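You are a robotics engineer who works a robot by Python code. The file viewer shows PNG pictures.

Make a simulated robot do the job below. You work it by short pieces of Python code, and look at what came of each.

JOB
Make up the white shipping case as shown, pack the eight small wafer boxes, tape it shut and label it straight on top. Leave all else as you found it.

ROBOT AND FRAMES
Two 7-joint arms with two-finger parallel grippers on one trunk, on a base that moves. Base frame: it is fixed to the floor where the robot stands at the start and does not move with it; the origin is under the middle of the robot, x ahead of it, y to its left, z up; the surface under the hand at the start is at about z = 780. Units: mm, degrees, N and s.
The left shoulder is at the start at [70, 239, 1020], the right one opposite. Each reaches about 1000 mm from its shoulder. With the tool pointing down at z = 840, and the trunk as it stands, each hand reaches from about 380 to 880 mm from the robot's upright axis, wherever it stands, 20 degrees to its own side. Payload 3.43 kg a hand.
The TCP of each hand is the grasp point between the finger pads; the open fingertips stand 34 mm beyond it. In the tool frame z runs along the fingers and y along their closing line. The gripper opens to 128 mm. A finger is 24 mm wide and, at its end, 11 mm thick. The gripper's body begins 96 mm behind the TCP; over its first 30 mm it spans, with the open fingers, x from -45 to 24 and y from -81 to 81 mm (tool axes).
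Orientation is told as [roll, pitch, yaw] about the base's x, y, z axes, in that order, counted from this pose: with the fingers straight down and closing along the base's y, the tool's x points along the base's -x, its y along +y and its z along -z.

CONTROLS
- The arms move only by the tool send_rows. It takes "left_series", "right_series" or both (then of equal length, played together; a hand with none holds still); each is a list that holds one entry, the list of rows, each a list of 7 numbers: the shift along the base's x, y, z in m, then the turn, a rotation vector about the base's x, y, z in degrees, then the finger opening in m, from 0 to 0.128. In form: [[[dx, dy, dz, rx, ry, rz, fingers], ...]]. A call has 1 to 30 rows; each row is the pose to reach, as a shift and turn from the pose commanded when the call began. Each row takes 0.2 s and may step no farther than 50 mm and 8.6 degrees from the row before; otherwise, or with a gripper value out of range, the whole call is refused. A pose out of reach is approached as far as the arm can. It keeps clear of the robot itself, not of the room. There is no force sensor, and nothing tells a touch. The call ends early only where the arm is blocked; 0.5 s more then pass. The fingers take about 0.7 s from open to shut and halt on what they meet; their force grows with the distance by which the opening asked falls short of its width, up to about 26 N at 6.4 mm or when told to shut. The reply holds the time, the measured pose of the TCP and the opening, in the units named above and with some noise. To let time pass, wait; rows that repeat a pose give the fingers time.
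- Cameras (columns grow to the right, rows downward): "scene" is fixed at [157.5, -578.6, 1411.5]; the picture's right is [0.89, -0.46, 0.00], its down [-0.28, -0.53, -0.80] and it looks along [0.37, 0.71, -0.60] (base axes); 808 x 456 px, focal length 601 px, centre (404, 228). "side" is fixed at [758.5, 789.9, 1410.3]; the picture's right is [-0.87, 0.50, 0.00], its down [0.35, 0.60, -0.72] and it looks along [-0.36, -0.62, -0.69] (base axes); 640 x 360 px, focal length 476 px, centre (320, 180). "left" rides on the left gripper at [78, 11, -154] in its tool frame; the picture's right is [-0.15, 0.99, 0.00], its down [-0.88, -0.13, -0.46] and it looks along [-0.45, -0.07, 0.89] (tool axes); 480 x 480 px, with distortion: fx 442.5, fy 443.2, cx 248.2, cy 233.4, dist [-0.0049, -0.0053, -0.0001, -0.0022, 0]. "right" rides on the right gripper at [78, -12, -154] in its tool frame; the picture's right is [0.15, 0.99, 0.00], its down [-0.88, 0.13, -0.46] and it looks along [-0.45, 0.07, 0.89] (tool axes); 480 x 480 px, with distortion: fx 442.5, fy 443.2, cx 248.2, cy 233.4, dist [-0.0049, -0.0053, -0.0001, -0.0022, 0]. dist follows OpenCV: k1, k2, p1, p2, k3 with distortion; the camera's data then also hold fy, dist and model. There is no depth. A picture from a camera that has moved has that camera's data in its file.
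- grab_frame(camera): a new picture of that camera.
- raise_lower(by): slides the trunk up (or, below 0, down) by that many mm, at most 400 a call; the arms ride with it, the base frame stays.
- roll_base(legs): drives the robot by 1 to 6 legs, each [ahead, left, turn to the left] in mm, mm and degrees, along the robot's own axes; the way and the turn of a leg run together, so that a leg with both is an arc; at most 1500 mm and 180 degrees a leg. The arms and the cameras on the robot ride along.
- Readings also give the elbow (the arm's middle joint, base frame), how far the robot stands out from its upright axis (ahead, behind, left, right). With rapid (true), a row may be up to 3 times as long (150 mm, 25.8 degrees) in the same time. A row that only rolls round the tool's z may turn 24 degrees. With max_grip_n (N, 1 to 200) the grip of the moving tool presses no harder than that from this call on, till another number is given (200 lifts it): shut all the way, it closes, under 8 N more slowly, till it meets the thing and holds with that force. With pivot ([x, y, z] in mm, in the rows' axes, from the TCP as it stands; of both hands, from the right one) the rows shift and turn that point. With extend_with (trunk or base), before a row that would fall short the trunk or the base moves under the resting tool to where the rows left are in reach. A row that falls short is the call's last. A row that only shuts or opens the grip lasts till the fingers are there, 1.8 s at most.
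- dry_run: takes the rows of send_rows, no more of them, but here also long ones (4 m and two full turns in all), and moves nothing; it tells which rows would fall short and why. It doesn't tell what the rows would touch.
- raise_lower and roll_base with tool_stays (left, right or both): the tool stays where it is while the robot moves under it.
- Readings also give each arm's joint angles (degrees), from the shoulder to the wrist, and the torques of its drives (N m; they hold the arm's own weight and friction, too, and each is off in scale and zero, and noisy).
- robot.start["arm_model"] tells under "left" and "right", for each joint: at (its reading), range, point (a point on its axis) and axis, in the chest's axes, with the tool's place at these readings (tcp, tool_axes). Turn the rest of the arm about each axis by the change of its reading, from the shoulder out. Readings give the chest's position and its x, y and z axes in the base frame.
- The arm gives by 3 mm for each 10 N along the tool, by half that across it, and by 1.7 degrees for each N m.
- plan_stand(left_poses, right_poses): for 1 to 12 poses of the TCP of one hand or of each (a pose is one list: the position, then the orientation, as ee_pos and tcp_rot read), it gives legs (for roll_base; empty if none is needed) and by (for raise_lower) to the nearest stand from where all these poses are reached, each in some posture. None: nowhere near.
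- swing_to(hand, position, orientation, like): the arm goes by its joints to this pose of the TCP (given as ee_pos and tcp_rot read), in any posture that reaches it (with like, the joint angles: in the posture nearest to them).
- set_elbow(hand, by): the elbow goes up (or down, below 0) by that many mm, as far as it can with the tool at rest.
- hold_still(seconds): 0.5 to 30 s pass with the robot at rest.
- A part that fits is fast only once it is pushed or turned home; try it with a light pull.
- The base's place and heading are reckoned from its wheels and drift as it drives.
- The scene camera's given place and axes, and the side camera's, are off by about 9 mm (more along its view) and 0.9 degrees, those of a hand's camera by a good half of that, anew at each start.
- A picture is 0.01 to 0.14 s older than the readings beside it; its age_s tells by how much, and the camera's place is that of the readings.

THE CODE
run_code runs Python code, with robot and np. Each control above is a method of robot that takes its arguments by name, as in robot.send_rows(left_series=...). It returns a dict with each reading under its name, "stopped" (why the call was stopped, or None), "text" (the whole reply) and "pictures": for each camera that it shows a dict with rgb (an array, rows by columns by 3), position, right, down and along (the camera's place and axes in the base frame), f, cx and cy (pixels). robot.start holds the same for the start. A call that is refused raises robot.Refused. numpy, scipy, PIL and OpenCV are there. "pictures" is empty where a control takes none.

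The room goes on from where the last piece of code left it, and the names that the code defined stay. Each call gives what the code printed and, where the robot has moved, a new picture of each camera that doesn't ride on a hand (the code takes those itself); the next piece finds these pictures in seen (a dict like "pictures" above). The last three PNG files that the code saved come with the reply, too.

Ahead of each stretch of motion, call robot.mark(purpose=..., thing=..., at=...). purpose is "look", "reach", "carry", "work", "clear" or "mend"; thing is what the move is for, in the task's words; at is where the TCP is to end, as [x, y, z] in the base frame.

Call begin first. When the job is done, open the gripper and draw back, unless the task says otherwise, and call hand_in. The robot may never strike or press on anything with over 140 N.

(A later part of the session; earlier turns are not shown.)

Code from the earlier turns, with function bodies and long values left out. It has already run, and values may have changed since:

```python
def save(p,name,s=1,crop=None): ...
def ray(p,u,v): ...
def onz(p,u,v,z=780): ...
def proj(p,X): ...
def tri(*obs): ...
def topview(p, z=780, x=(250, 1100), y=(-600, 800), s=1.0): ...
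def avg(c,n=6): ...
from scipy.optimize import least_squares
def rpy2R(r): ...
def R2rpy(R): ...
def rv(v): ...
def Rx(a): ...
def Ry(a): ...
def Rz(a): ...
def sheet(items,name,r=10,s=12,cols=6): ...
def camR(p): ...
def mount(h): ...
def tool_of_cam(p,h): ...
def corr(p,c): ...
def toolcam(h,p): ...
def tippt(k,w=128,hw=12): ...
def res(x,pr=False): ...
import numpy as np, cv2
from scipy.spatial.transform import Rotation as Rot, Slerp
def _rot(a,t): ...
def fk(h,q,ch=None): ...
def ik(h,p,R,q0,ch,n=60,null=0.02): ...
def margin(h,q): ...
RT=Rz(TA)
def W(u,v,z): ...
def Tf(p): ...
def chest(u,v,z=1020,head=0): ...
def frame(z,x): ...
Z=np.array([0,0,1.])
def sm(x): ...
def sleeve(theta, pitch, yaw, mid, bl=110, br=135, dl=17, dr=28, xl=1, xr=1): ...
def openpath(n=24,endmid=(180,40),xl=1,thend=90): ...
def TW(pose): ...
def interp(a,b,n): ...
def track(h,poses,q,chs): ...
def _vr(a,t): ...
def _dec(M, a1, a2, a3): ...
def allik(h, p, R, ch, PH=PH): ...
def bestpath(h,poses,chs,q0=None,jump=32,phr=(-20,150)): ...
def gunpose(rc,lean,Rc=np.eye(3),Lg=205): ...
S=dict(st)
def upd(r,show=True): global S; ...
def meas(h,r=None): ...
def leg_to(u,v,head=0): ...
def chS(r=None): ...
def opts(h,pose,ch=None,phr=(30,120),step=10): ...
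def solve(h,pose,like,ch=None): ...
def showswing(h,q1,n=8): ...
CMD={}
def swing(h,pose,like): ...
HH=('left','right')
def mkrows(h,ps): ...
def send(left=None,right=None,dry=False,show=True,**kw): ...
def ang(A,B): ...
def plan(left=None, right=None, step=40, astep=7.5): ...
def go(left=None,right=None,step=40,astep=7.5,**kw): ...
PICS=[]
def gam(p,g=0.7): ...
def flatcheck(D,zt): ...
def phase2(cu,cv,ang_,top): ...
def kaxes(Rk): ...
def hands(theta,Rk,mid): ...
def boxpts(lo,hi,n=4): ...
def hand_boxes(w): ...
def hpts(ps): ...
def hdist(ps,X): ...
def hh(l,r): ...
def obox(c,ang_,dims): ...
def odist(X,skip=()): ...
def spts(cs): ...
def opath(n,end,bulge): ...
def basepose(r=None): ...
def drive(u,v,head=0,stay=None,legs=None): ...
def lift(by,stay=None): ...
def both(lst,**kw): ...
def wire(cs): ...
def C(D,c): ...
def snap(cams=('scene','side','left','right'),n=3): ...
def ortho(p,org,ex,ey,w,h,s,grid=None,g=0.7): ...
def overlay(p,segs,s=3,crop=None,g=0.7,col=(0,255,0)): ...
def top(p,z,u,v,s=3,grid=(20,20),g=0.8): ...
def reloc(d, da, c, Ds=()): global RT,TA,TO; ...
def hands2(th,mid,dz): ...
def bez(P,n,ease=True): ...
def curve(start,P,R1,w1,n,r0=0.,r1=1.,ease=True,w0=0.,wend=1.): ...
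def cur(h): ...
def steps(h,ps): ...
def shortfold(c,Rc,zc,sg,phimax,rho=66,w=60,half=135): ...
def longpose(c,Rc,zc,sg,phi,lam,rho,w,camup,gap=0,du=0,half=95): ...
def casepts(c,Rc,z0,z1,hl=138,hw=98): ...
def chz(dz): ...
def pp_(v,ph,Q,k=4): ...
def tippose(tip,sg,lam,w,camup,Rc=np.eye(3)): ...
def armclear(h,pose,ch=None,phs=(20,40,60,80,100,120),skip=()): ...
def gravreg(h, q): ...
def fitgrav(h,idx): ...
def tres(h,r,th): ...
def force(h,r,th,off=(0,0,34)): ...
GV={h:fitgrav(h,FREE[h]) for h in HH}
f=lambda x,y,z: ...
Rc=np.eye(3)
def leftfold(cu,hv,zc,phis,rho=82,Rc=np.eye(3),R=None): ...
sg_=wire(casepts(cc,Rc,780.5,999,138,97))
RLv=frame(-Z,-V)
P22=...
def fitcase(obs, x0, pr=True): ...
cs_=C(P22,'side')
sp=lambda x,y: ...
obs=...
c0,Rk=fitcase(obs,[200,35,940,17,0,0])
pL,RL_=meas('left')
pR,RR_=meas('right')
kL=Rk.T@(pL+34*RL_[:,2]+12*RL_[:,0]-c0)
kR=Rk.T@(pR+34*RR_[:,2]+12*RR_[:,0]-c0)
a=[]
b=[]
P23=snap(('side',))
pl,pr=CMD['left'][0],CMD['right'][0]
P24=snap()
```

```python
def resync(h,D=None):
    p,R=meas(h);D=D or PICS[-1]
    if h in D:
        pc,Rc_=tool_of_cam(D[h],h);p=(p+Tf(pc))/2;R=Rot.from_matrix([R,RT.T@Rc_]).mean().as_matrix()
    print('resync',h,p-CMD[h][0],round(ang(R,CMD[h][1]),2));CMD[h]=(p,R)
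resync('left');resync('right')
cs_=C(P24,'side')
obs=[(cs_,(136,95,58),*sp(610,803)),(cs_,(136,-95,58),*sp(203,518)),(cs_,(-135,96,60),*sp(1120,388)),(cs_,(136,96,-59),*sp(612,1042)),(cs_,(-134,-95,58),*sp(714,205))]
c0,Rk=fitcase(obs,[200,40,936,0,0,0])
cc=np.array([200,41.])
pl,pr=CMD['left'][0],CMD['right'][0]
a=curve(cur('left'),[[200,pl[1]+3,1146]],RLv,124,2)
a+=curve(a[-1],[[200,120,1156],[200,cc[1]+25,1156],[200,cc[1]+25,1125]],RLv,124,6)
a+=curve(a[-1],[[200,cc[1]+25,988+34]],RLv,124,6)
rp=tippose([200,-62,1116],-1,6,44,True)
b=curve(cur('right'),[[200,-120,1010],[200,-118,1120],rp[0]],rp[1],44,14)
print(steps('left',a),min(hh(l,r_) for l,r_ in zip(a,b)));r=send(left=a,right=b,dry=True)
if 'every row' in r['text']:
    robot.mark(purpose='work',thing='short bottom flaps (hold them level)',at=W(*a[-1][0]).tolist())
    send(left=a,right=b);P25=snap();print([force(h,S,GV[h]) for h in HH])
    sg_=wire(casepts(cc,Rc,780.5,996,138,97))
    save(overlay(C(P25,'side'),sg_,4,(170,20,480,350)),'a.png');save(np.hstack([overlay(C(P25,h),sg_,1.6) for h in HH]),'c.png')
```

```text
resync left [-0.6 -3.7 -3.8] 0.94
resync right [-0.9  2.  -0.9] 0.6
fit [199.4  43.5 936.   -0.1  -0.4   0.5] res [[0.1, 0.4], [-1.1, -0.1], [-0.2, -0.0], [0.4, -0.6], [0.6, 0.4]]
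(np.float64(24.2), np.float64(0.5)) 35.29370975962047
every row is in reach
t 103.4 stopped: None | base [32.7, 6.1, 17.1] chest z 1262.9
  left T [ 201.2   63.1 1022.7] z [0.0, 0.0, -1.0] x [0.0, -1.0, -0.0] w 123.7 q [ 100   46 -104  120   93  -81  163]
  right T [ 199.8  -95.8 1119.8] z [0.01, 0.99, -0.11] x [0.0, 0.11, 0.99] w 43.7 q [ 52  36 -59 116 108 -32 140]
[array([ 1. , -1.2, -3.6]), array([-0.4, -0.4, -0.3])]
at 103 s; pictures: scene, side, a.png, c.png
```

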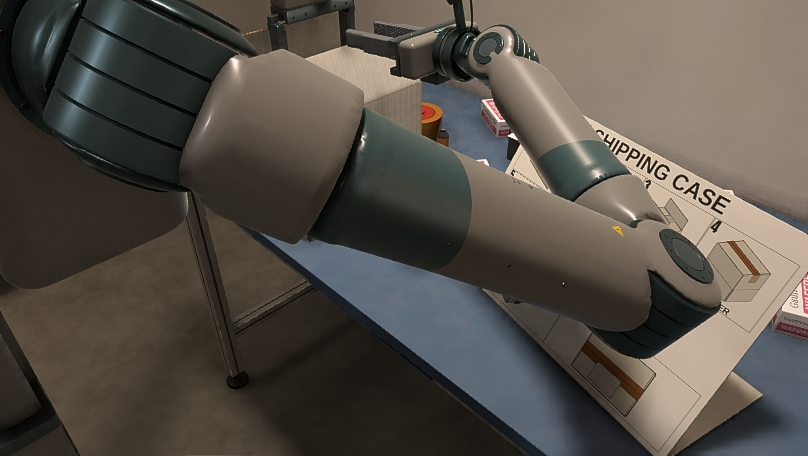

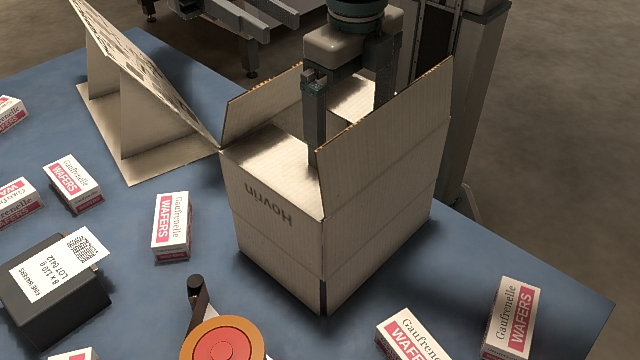

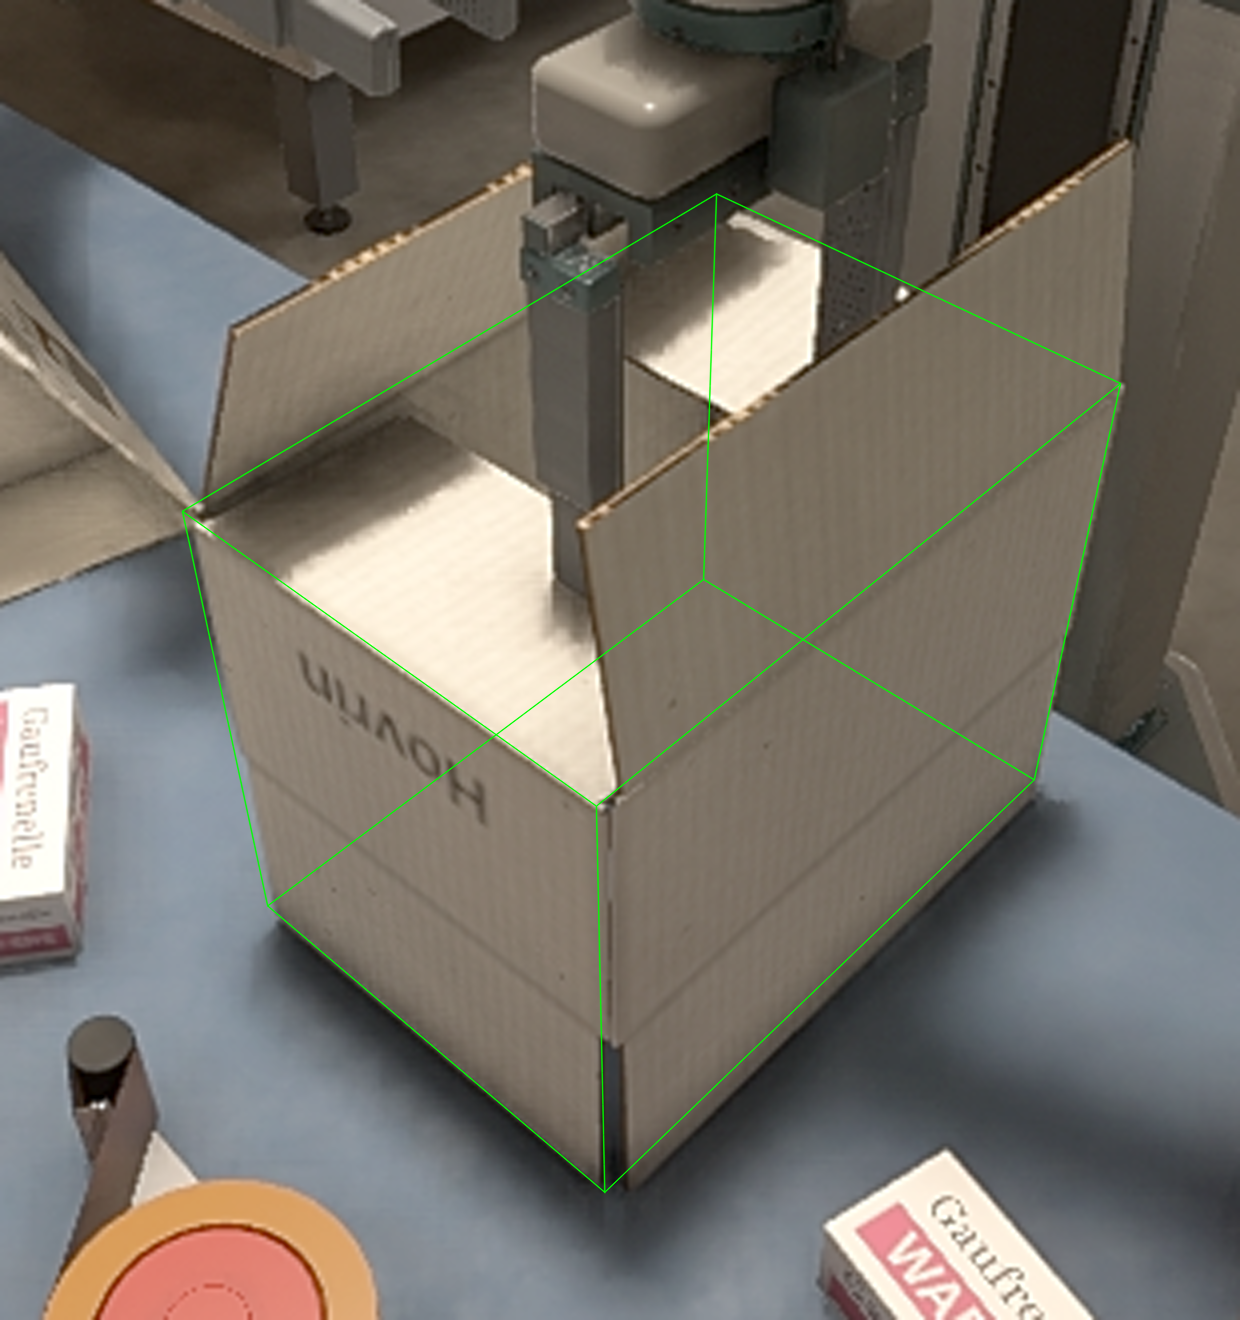

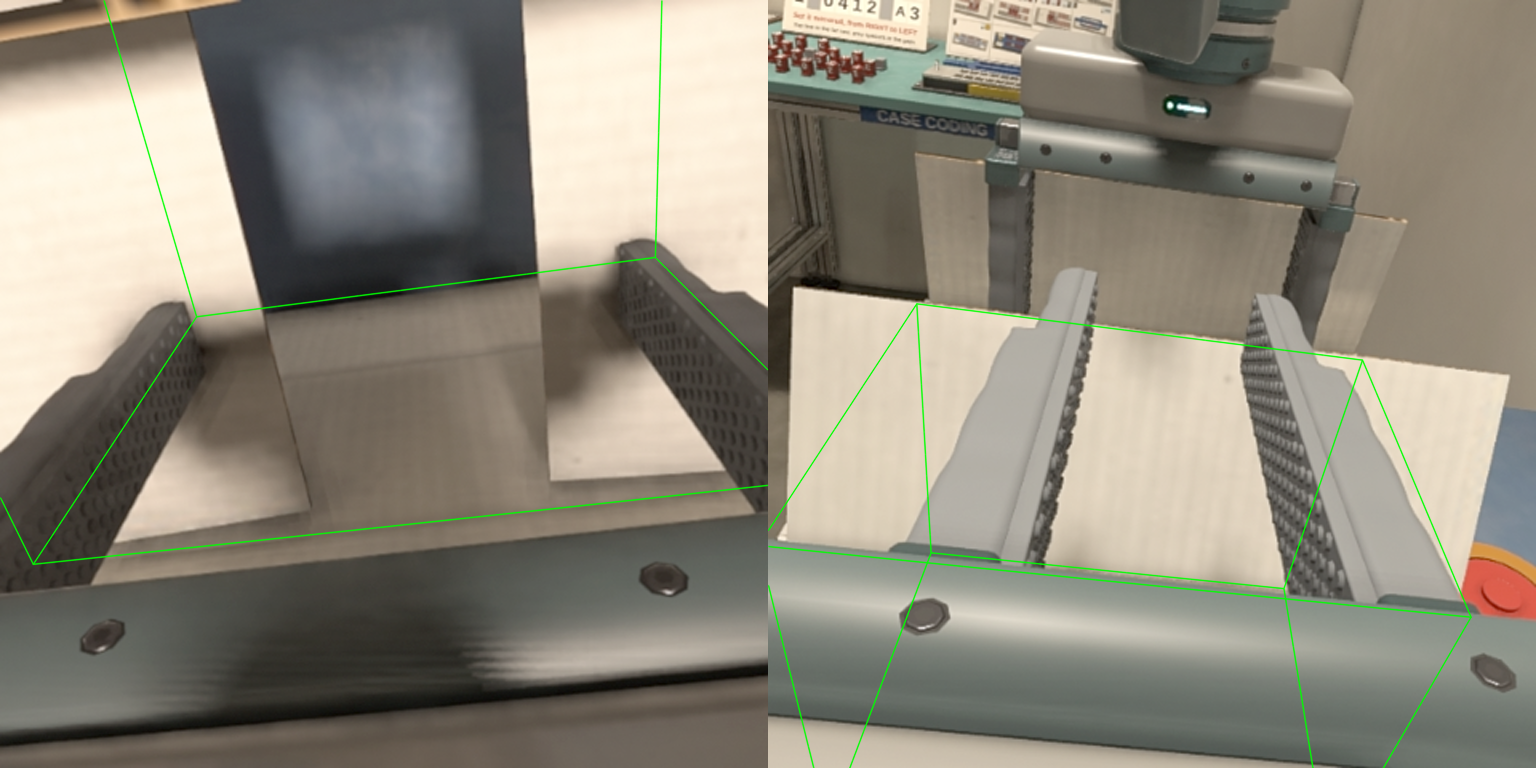

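```python
cs_=C(P25,'side');cr=C(P25,'right');cl=C(P25,'left');rp_=lambda x,y:((x-768)/1.6,y/1.6)
eF=tri((cs_,*sp(232,327)),(cr,*rp_(1509,375)));print('right flap far',eF,'near',onz(cr,*rp_(794,287),eF[0][2]))
print('left flap far',tri((cs_,*sp(582,524)),(cr,*rp_(1407,220))),'near',tri((cs_,*sp(1129,142)),(cr,*rp_(916,153))))
print('right edge by left cam',onz(cl,0,40/1.6,eF[0][2]),onz(cl,240/1.6,2/1.6,eF[0][2]))
print('short flap corners',onz(cl,311/1.6,511/1.6,986),onz(cl,551/1.6,481/1.6,986))
```

```text
right flap far (array([ 331.7,  -16.9, 1086.1]), [0.5, 0.5]) near [  71.3  -18.9 1086.1]
left flap far (array([ 331.4,  127.7, 1092.4]), [0.6, 0.6]) near (array([  69.7,  126.2, 1091.7]), [0.4, 0.4])
right edge by left cam [ 239.   -14.6 1086.1] [ 209.6  -14.6 1086.1]
short flap corners [242.7 135.9 986. ] [160.9 134.5 986. ]
at 103 s; pictures: none, as the robot has not moved
```

```python
def rightfold(cu,hv,zc,phis,rho=88.5,w=44,lam=6,gap=0,Rc=np.eye(3)):
    out=[];l=np.radians(lam);xu=np.array([0,np.sin(l),np.cos(l)])
    for ph in phis:
        t=np.radians(ph);c=np.array([0,rho*np.sin(t)-(3+gap)*np.cos(t),rho*np.cos(t)+(3+gap)*np.sin(t)])
        out.append(tippose(np.array([cu,hv,zc])+Rc@(c+12*xu),-1,lam,w,True,Rc))
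    return out
cc=np.array([200.7,42.5]);ZH=997
f0=rightfold(cc[0],cc[1]-95,ZH,[21],gap=12)[0];fr=rightfold(cc[0],cc[1]-95,ZH-1.5,np.linspace(21,84,11))
b=curve(cur('right'),[f0[0]+[0,-8,4],f0[0]],f0[1],44,3)+fr
print(steps('right',b),min(hh(cur('left'),x) for x in b),f0[0])
robot.mark(purpose='work',thing='right long bottom flap (fold)',at=W(*b[-1][0]).tolist())
send(right=b[:10]);print([force(h,S,GV[h]) for h in HH])
if np.linalg.norm(force('right',S,GV['right']))<6: send(right=b[10:])
P26=snap();print([force(h,S,GV[h]) for h in HH])
sg_=wire(casepts(cc,Rc,780.5,996,138,97))
save(overlay(C(P26,'side'),sg_,4,(170,20,480,350)),'a.png');save(np.hstack([overlay(C(P26,h),sg_,1.6) for h in HH]),'c.png')
```

```text
(np.float64(14.0), np.float64(0.0)) 16.289714531287103 [ 200.7  -67.3 1100.5]
t 105.9 stopped: None | base [32.7, 6.1, 17.1] chest z 1262.8
  left T [ 201.2   63.6 1022.2] z [0.0, 0.01, -1.0] x [0.0, -1.0, -0.01] w 123.7 q [ 100   46 -104  120   93  -81  163]
  right T [ 199.2  -11.4 1061. ] z [0.0, 0.99, -0.1] x [0.0, 0.1, 0.99] w 43.7 q [ 51  26 -66 109 100 -27 139]
[array([ 0.4, -2. , -2.2]), array([ 0.2,  1.5, -4. ])]
t 107.2 stopped: None | base [32.7, 6.1, 17.1] chest z 1262.7
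  left T [ 201.3   63.6 1022.2] z [0.0, 0.0, -1.0] x [0.0, -1.0, -0.0] w 123.7 q [ 100   46 -104  120   93  -81  163]
  right T [ 199.5    3.1 1023.5] z [0.0, 0.99, -0.1] x [0.0, 0.1, 0.99] w 43.7 q [ 47  23 -66 106 101 -28 133]
[array([ 0.6, -1.4, -2.7]), array([ 0. , -1.1, -4.7])]
at 107 s; pictures: scene, side, a.png, c.png
```

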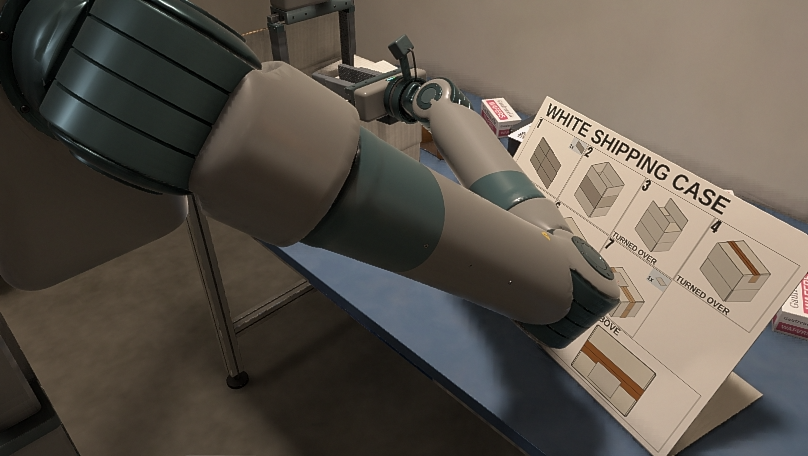

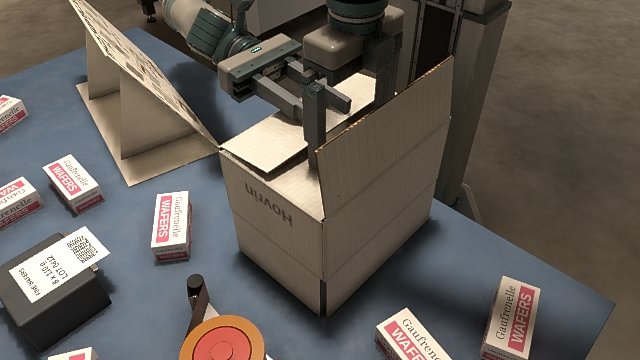

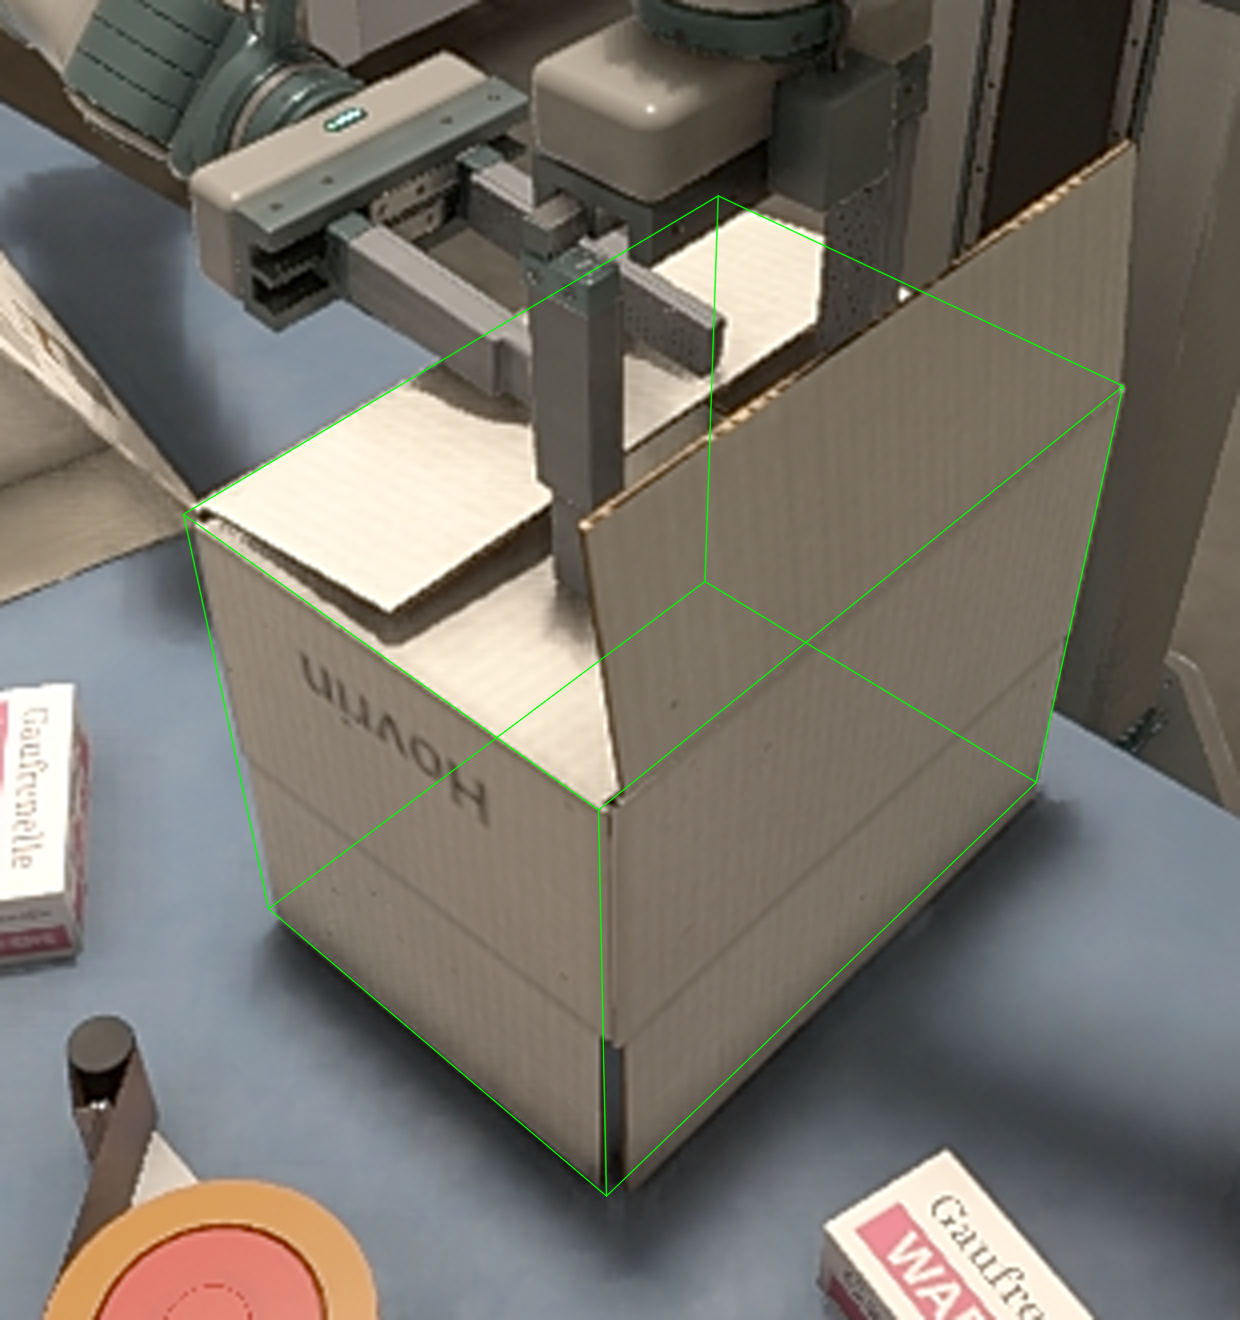

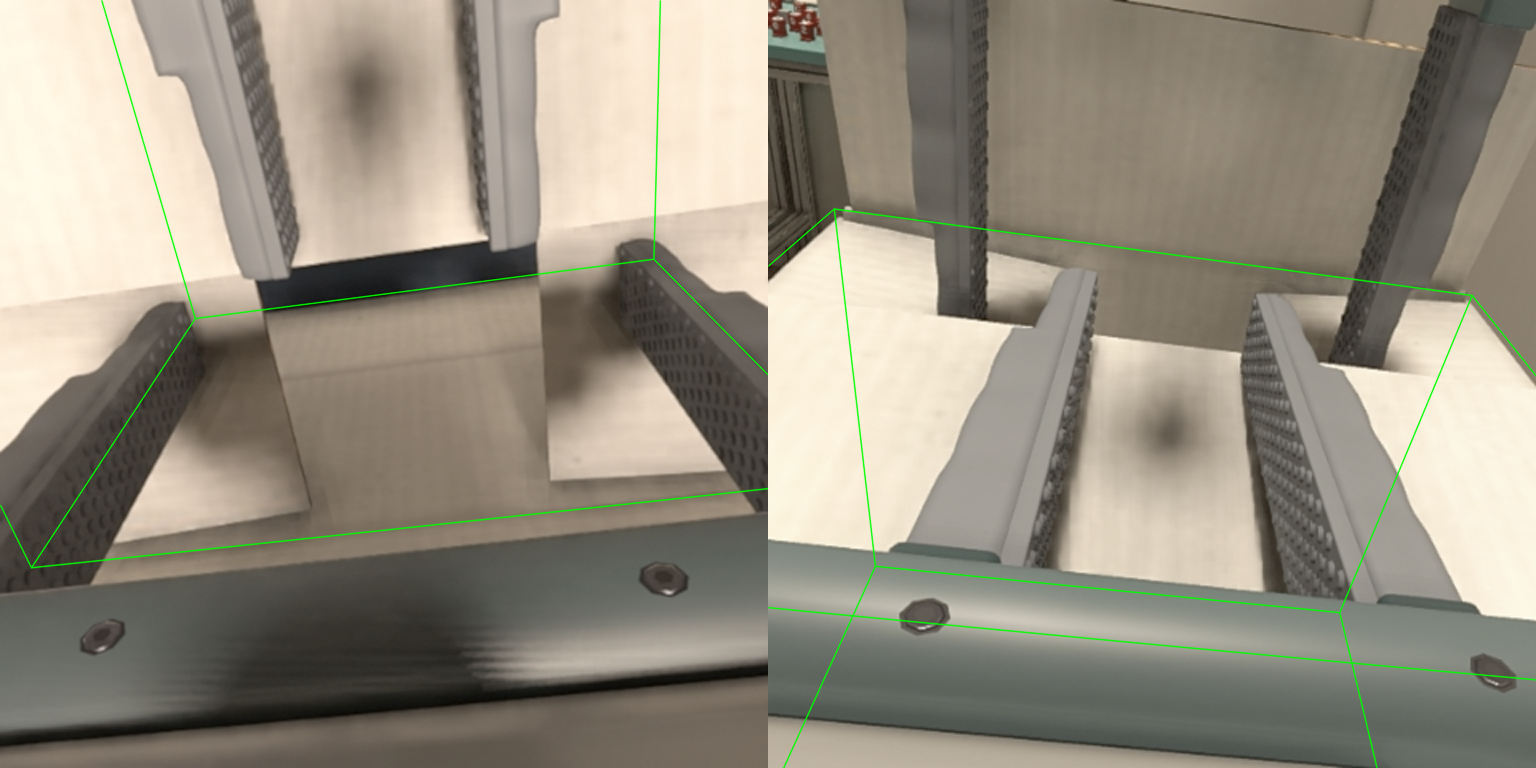

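```python
def edgefold(cu,hv,zc,phis,w,R,off=0,L=95.5,Rc=np.eye(3)):
    out=[]
    for ph in phis:
        t=np.radians(ph);out.append((np.array([cu,hv,zc])+Rc@np.array([0,-L*np.sin(t)+3*np.cos(t)+off,L*np.cos(t)+3*np.sin(t)+34]),R,w))
    return out
e0=edgefold(200,137.5+1.5,997,[6.3],124,RLv)[0];print(e0[0])
pl=CMD['left'][0]
a=curve(cur('left'),[pl+[0,0,70]],RLv,124,3)+curve((pl+[0,0,70],RLv,124),[[200,70,1150],[200,120,1146],e0[0]+[0,0,9]],RLv,124,6)
print(steps('left',a),[round(hdist(x,np.array([[u,126+(1092-z)*.11,z] for u in range(70,332,4) for z in range(1000,1093,4)]))) for x in a])
robot.mark(purpose='reach',thing='left long bottom flap',at=W(*e0[0]).tolist())
send(left=a);P27=snap();print([force(h,S,GV[h]) for h in HH])
cl=C(P27,'left');cr=C(P27,'right');cs_=C(P27,'side')
seg=[([70,127,1092.3],[331,128.5,1092.3])]
save(overlay(cs_,sg_+seg,4,(170,20,480,350)),'a.png');save(np.hstack([overlay(C(P27,h),sg_+seg,1.6) for h in HH]),'c.png')
```

```text
[ 200.   131.5 1126.3]
(np.float64(28.5), np.float64(0.0)) [48, 48, 48, 45, 35, 22, 16, 13, 9]
t 109.5 stopped: None | base [32.7, 6.1, 17.1] chest z 1263.9
  left T [ 201.8  133.5 1133.7] z [0.0, 0.0, -1.0] x [0.0, -1.0, -0.0] w 123.8 q [110  54 -98 117 104 -92 152]
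  right T [ 199.7    3.1 1023. ] z [0.01, 0.99, -0.1] x [0.0, 0.1, 0.99] w 43.7 q [ 47  23 -66 105 101 -28 132]
[array([ 0.7,  0.2, -0.3]), array([ 0.1, -1.6, -4.2])]
at 109 s; pictures: scene, side, a.png, c.png
```

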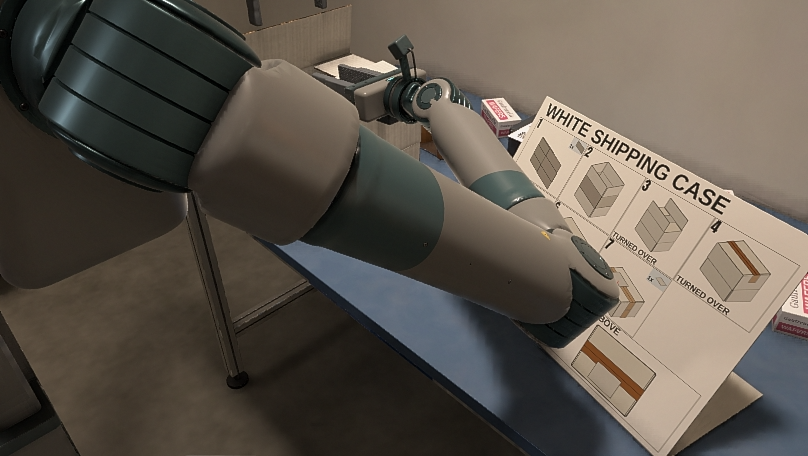

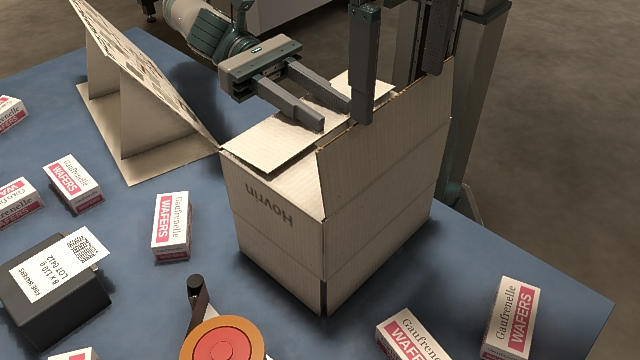

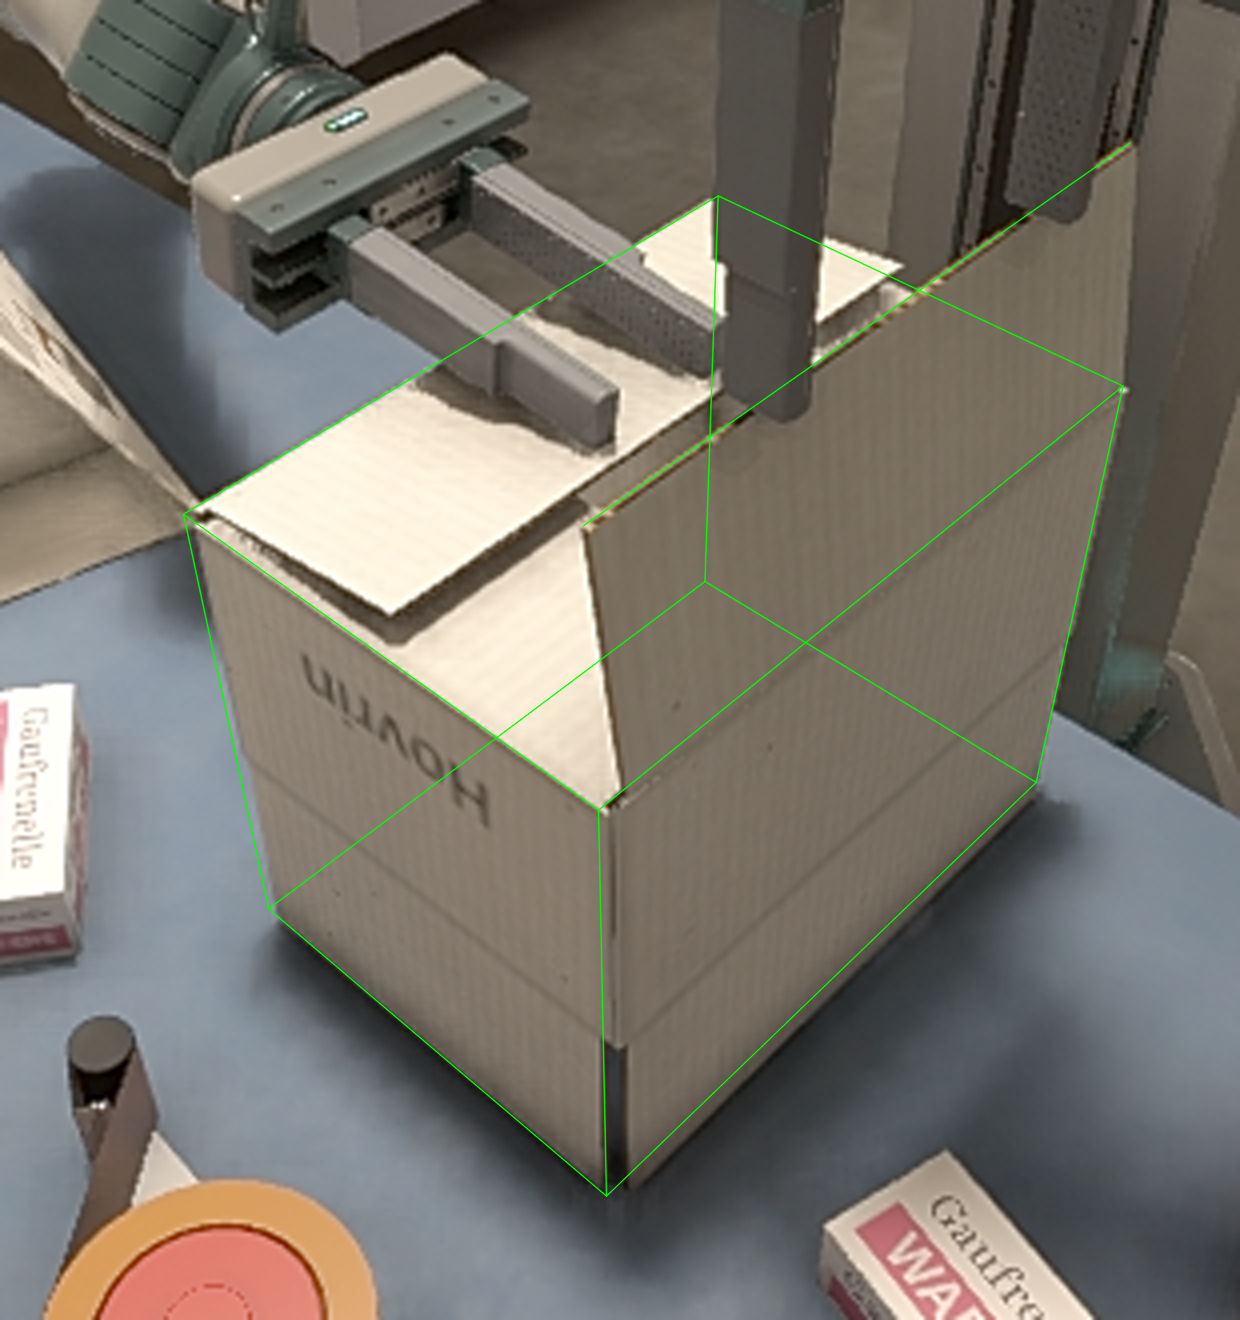

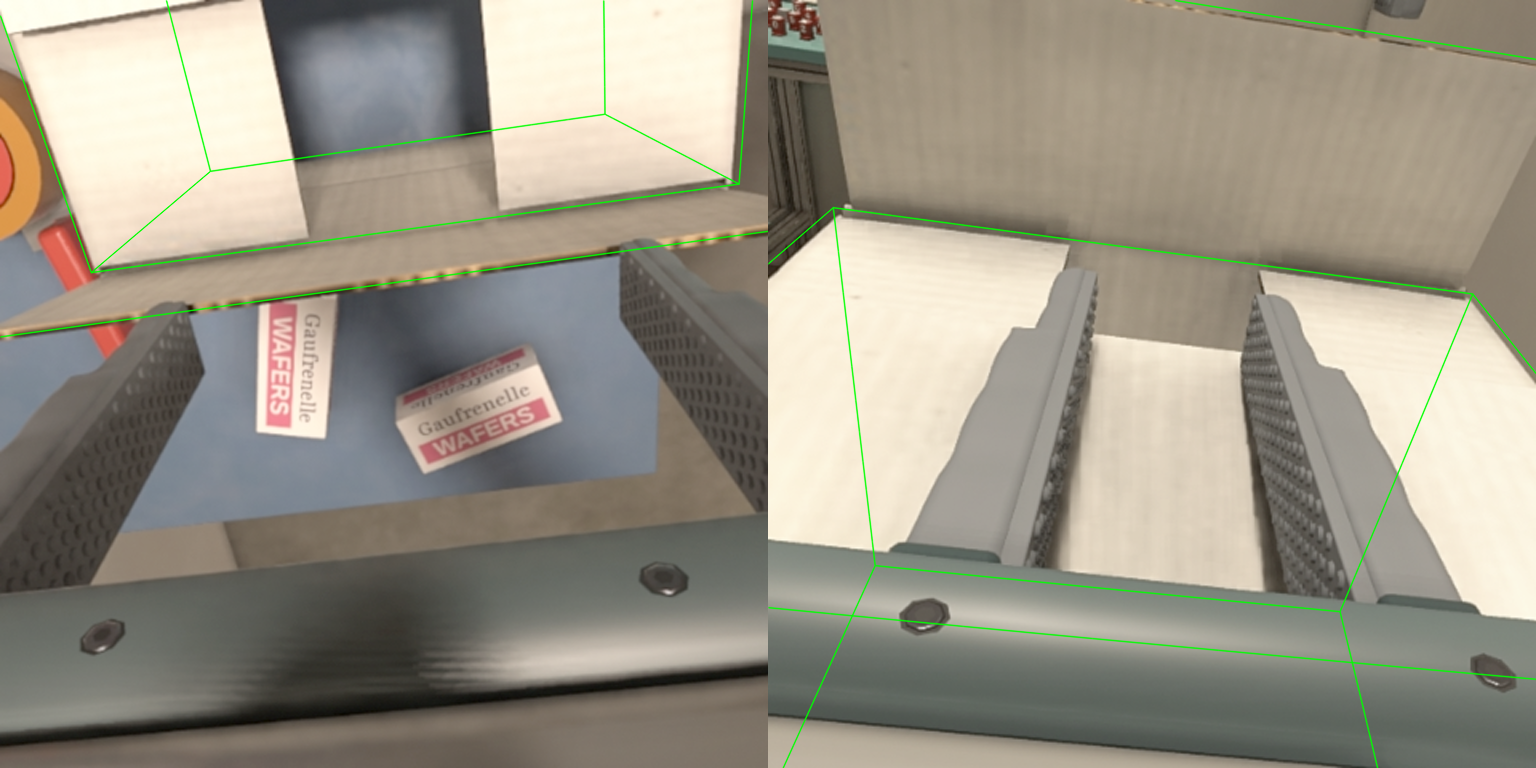

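```python
fl=edgefold(200,138.5,996.3,[6.3,10,15,21,28,36,44,52,60,68,75,81,86,89],124,RLv)
robot.mark(purpose='work',thing='left long bottom flap (fold)',at=W(*fl[-1][0]).tolist())
send(left=[(fl[0][0]+[0,0,3],RLv,124)]+fl[:6]);P28=snap(('side','left'));F=[force(h,S,GV[h]) for h in HH];print(F)
save(overlay(C(P28,'side'),sg_,3,(170,20,480,350)),'a.png');save(overlay(C(P28,'left'),sg_,1.6),'c.png')
```

```text
!! off left [2.2 1.6 4.3] 0.3
t 111.4 stopped: None | base [32.7, 6.1, 17.1] chest z 1262.8
  left T [ 202.2   86.3 1113.6] z [-0.0, 0.01, -1.0] x [0.0, -1.0, -0.01] w 123.7 q [ 108   49 -100  118  102  -88  158]
  right T [ 200.5    2.  1022.2] z [0.01, 0.99, -0.1] x [0.0, 0.1, 0.99] w 43.7 q [ 47  23 -66 105 101 -28 132]
[array([-0.3, -0.3, -8.7]), array([-0.9, -3.2, -3.3])]
at 111 s; pictures: scene, side, a.png, c.png
```

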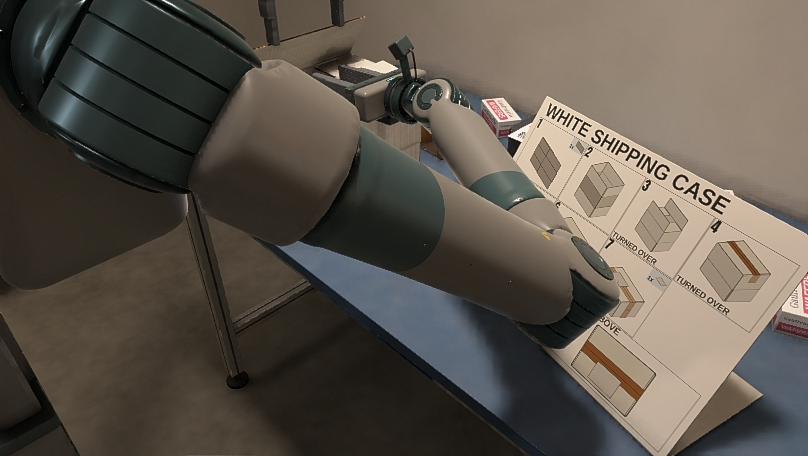

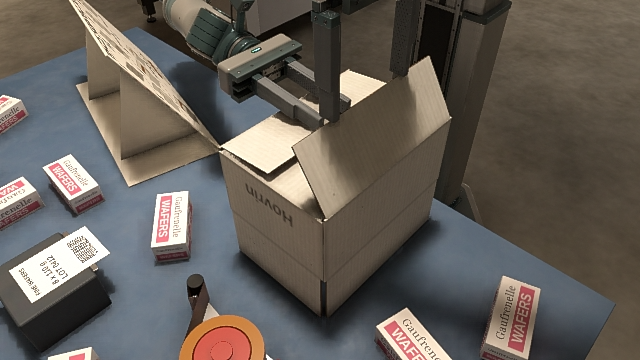

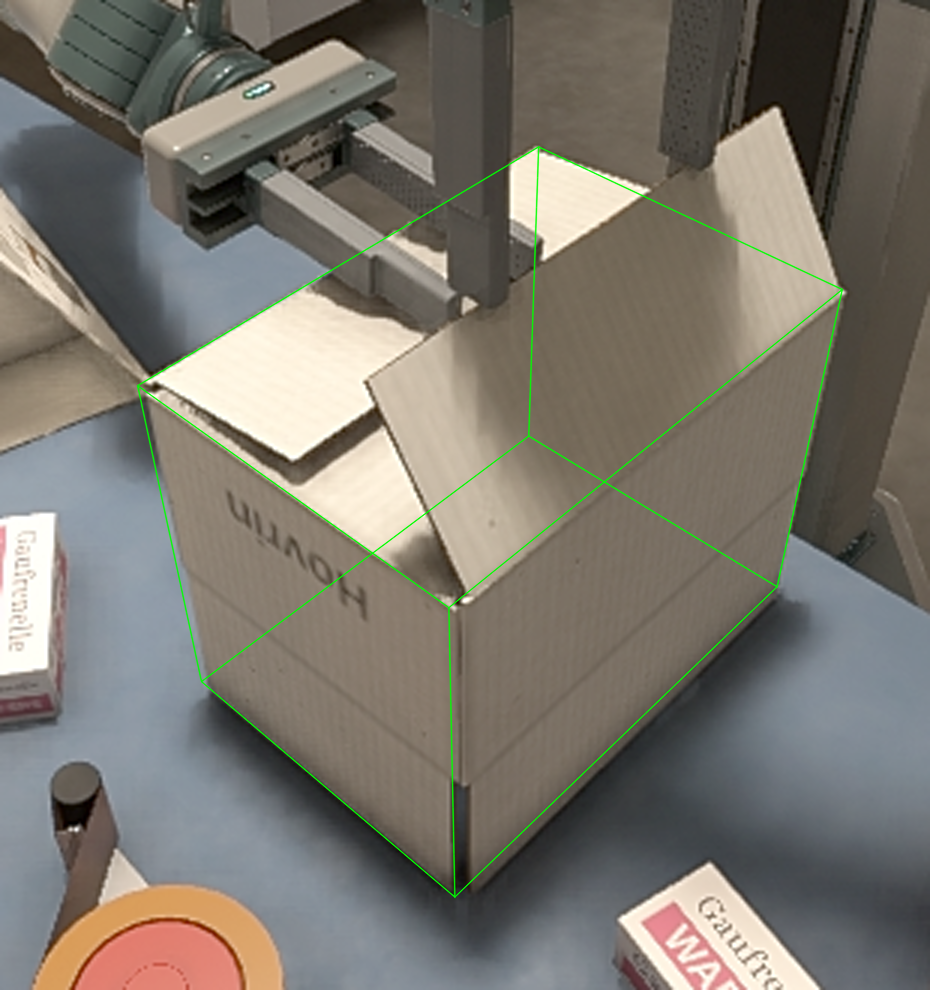

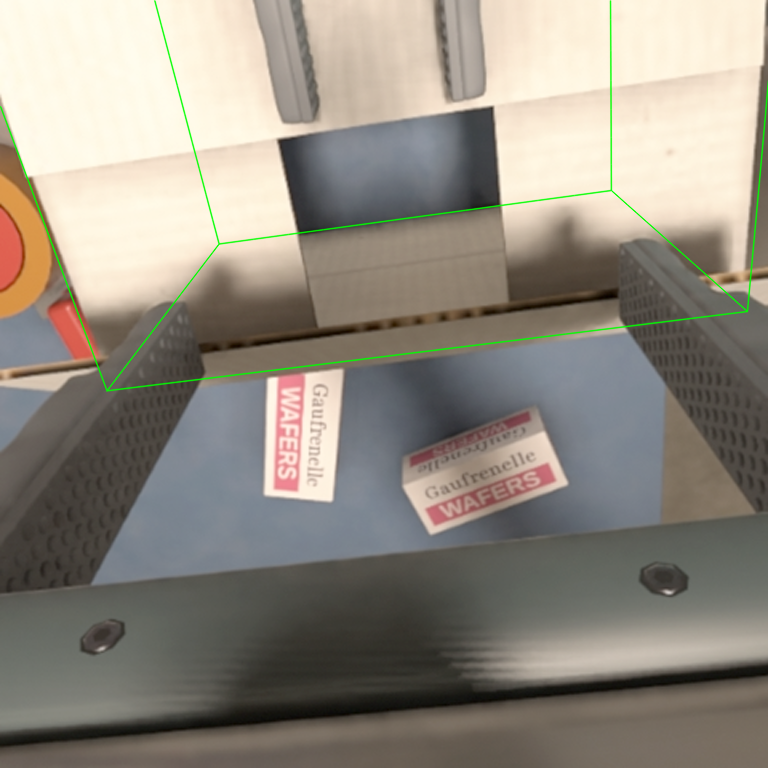

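```python
fl=edgefold(200,137.5,997,[36,44,52,60,68,75,81,85,88],124,RLv,off=-4.5)
send(left=fl[:4]);F=[force(h,S,GV[h]) for h in HH];print(F)
if np.linalg.norm(F[0])<9:
    send(left=fl[4:]);F=[force(h,S,GV[h]) for h in HH];print(F)
P29=snap()
save(overlay(C(P29,'side'),sg_,4,(170,20,480,350)),'a.png');save(np.hstack([overlay(C(P29,h),[],1.6) for h in HH]),'c.png')
```

```text
t 112.7 stopped: None | base [32.7, 6.1, 17.1] chest z 1265.2
  left T [ 199.1   54.  1084.1] z [0.0, 0.01, -1.0] x [0.0, -1.0, -0.01] w 123.6 q [ 105   45 -100  119   99  -86  163]
  right T [ 200.5    2.6 1022. ] z [0.01, 0.99, -0.1] x [0.0, 0.1, 0.99] w 43.7 q [ 47  23 -66 105 101 -28 132]
[array([-0.2, -1.8, -3.7]), array([-0.9, -3.2, -3.5])]
!! off left [1.  1.6 3.7] 0.1
t 114.1 stopped: None | base [32.7, 6.1, 17.1] chest z 1265.0
  left T [ 201.    39.2 1041. ] z [0.0, 0.0, -1.0] x [-0.0, -1.0, -0.0] w 123.6 q [ 101   43 -103  120   95  -82  166]
  right T [ 200.7    2.8 1021.3] z [0.0, 0.99, -0.11] x [0.0, 0.11, 0.99] w 43.7 q [ 46  23 -66 105 101 -28 132]
[array([ 0.5, -0.1, -6.4]), array([-0.7, -2.5, -0.9])]
at 114 s; pictures: scene, side, a.png, c.png
```

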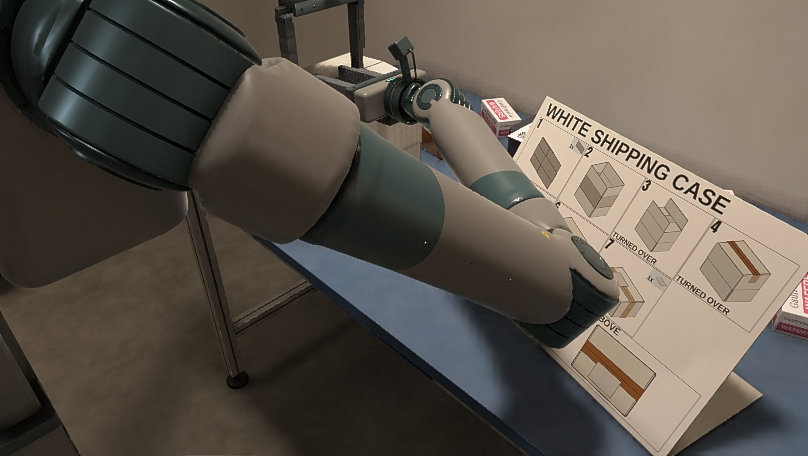

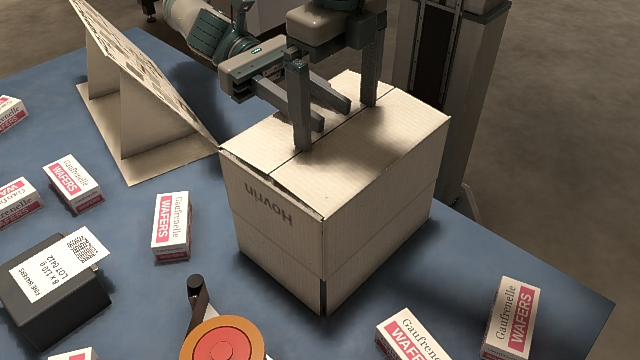

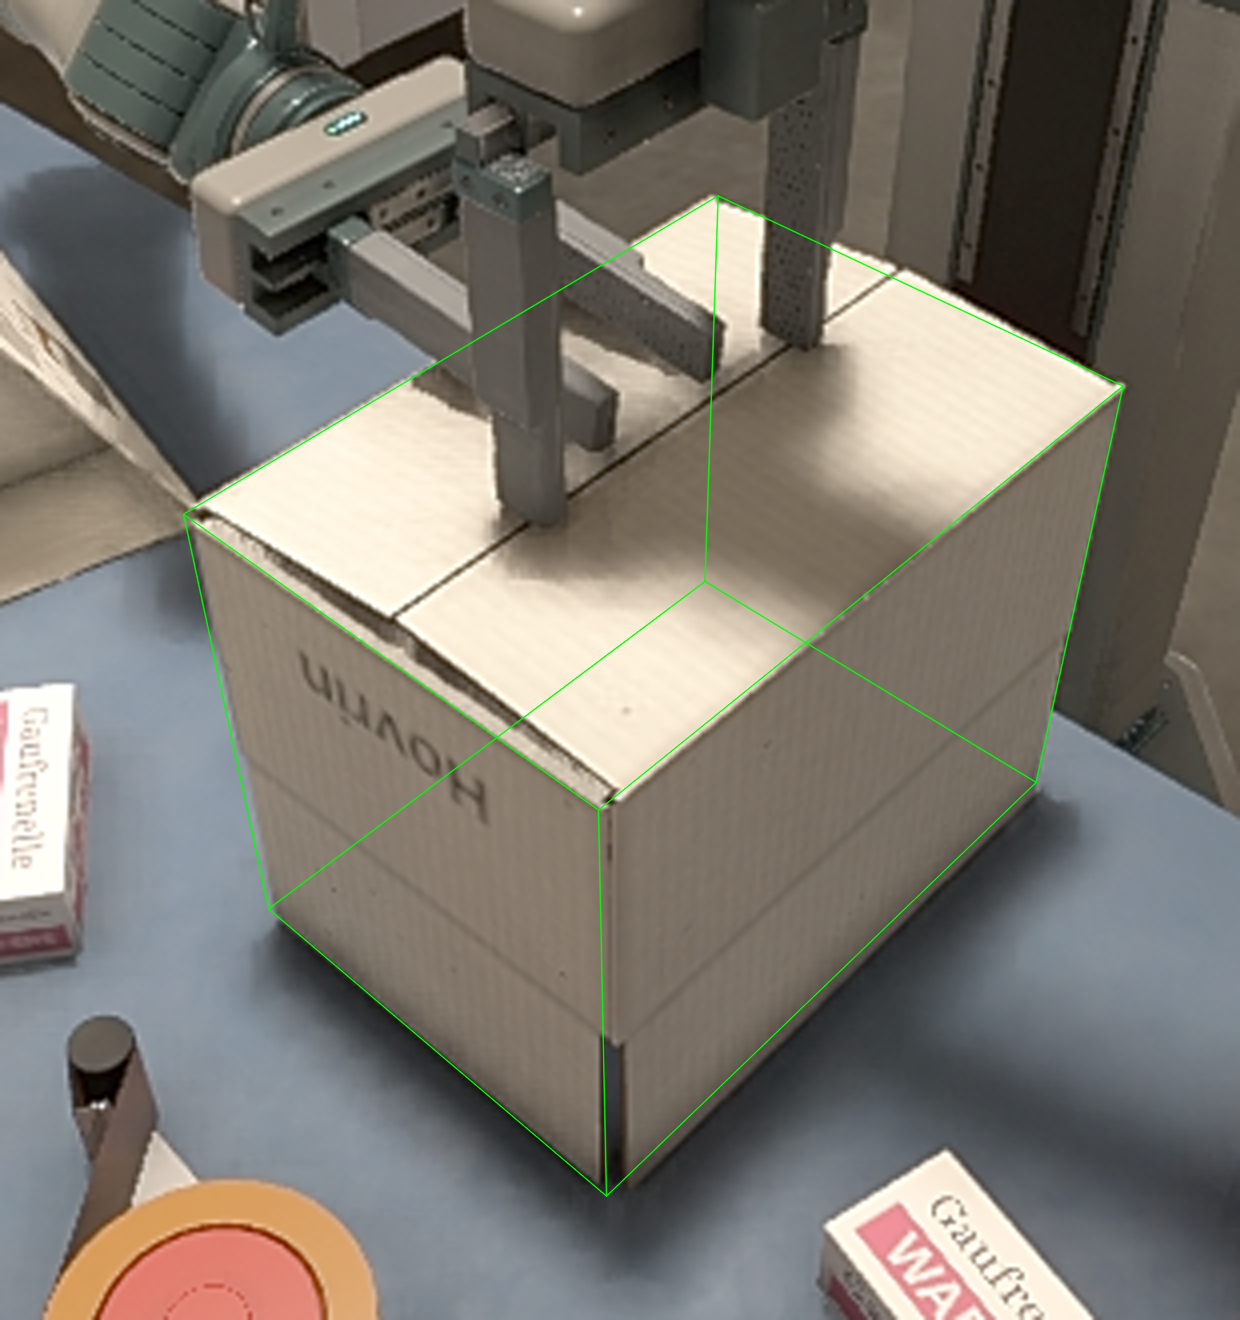

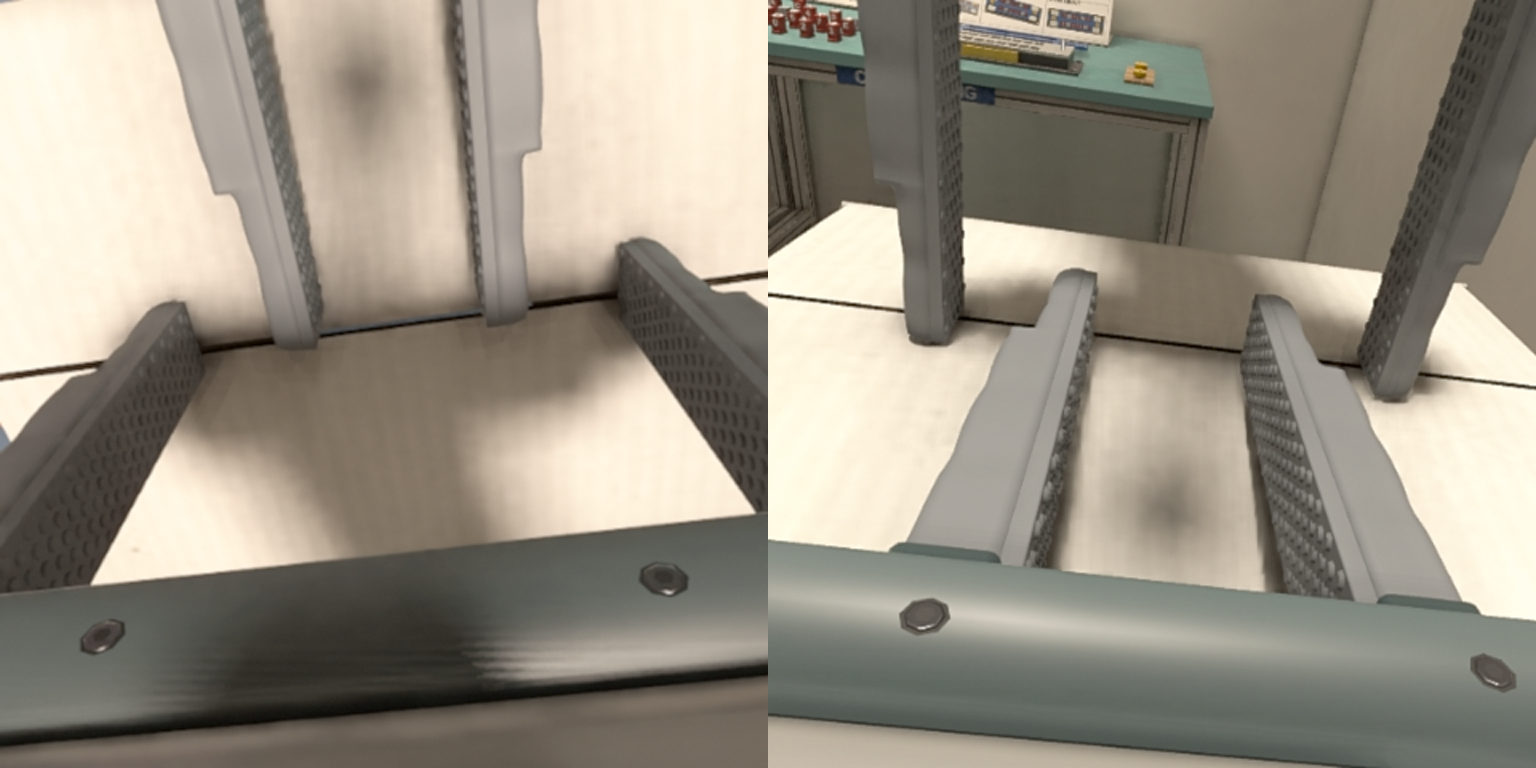

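```python
pr=CMD['right'][0];pl=CMD['left'][0]
robot.mark(purpose='work',thing='long bottom flaps (hold both shut)',at=W(*(pr+[0,19,-12])).tolist())
go(right=[(pr+[0,2,5],None,None,1),(pr+[0,19,5],None,None,3),(pr+[0,19,-10],None,None,4)],left=[None,(pl+[0,0,-2],None,None),(pl+[0,0,-2],None,None)],show=False)
print([force(h,S,GV[h]) for h in HH],meas('right')[0])
go(left=[(pl+[0,0,22],None,None,2)])
P30=snap();print([force(h,S,GV[h]) for h in HH],CMD['right'][0])
save(overlay(C(P30,'side'),sg_,4,(170,20,480,350)),'a.png');save(np.hstack([overlay(C(P30,h),[],1.6) for h in HH]),'c.png')
```

```text
[array([ 1. ,  0.2, -0.7]), array([-1.1, -2.6, -5.3])] [ 199.9   22.6 1015.6]
t 117.2 stopped: None | base [32.7, 6.1, 17.1] chest z 1262.1
  left T [ 197.7   39.9 1058. ] z [0.0, 0.0, -1.0] x [0.0, -1.0, -0.0] w 123.9 q [ 103   43 -101  120   97  -83  165]
  right T [ 199.9   22.7 1015.6] z [0.01, 1.0, -0.1] x [0.0, 0.1, 1.0] w 43.7 q [ 47  21 -67 104 100 -26 132]
[array([0. , 0.3, 2.4]), array([-0.1, -3. , -6. ])] [ 200.7   21.6 1013.2]
at 117 s; pictures: scene, side, a.png, c.png
```

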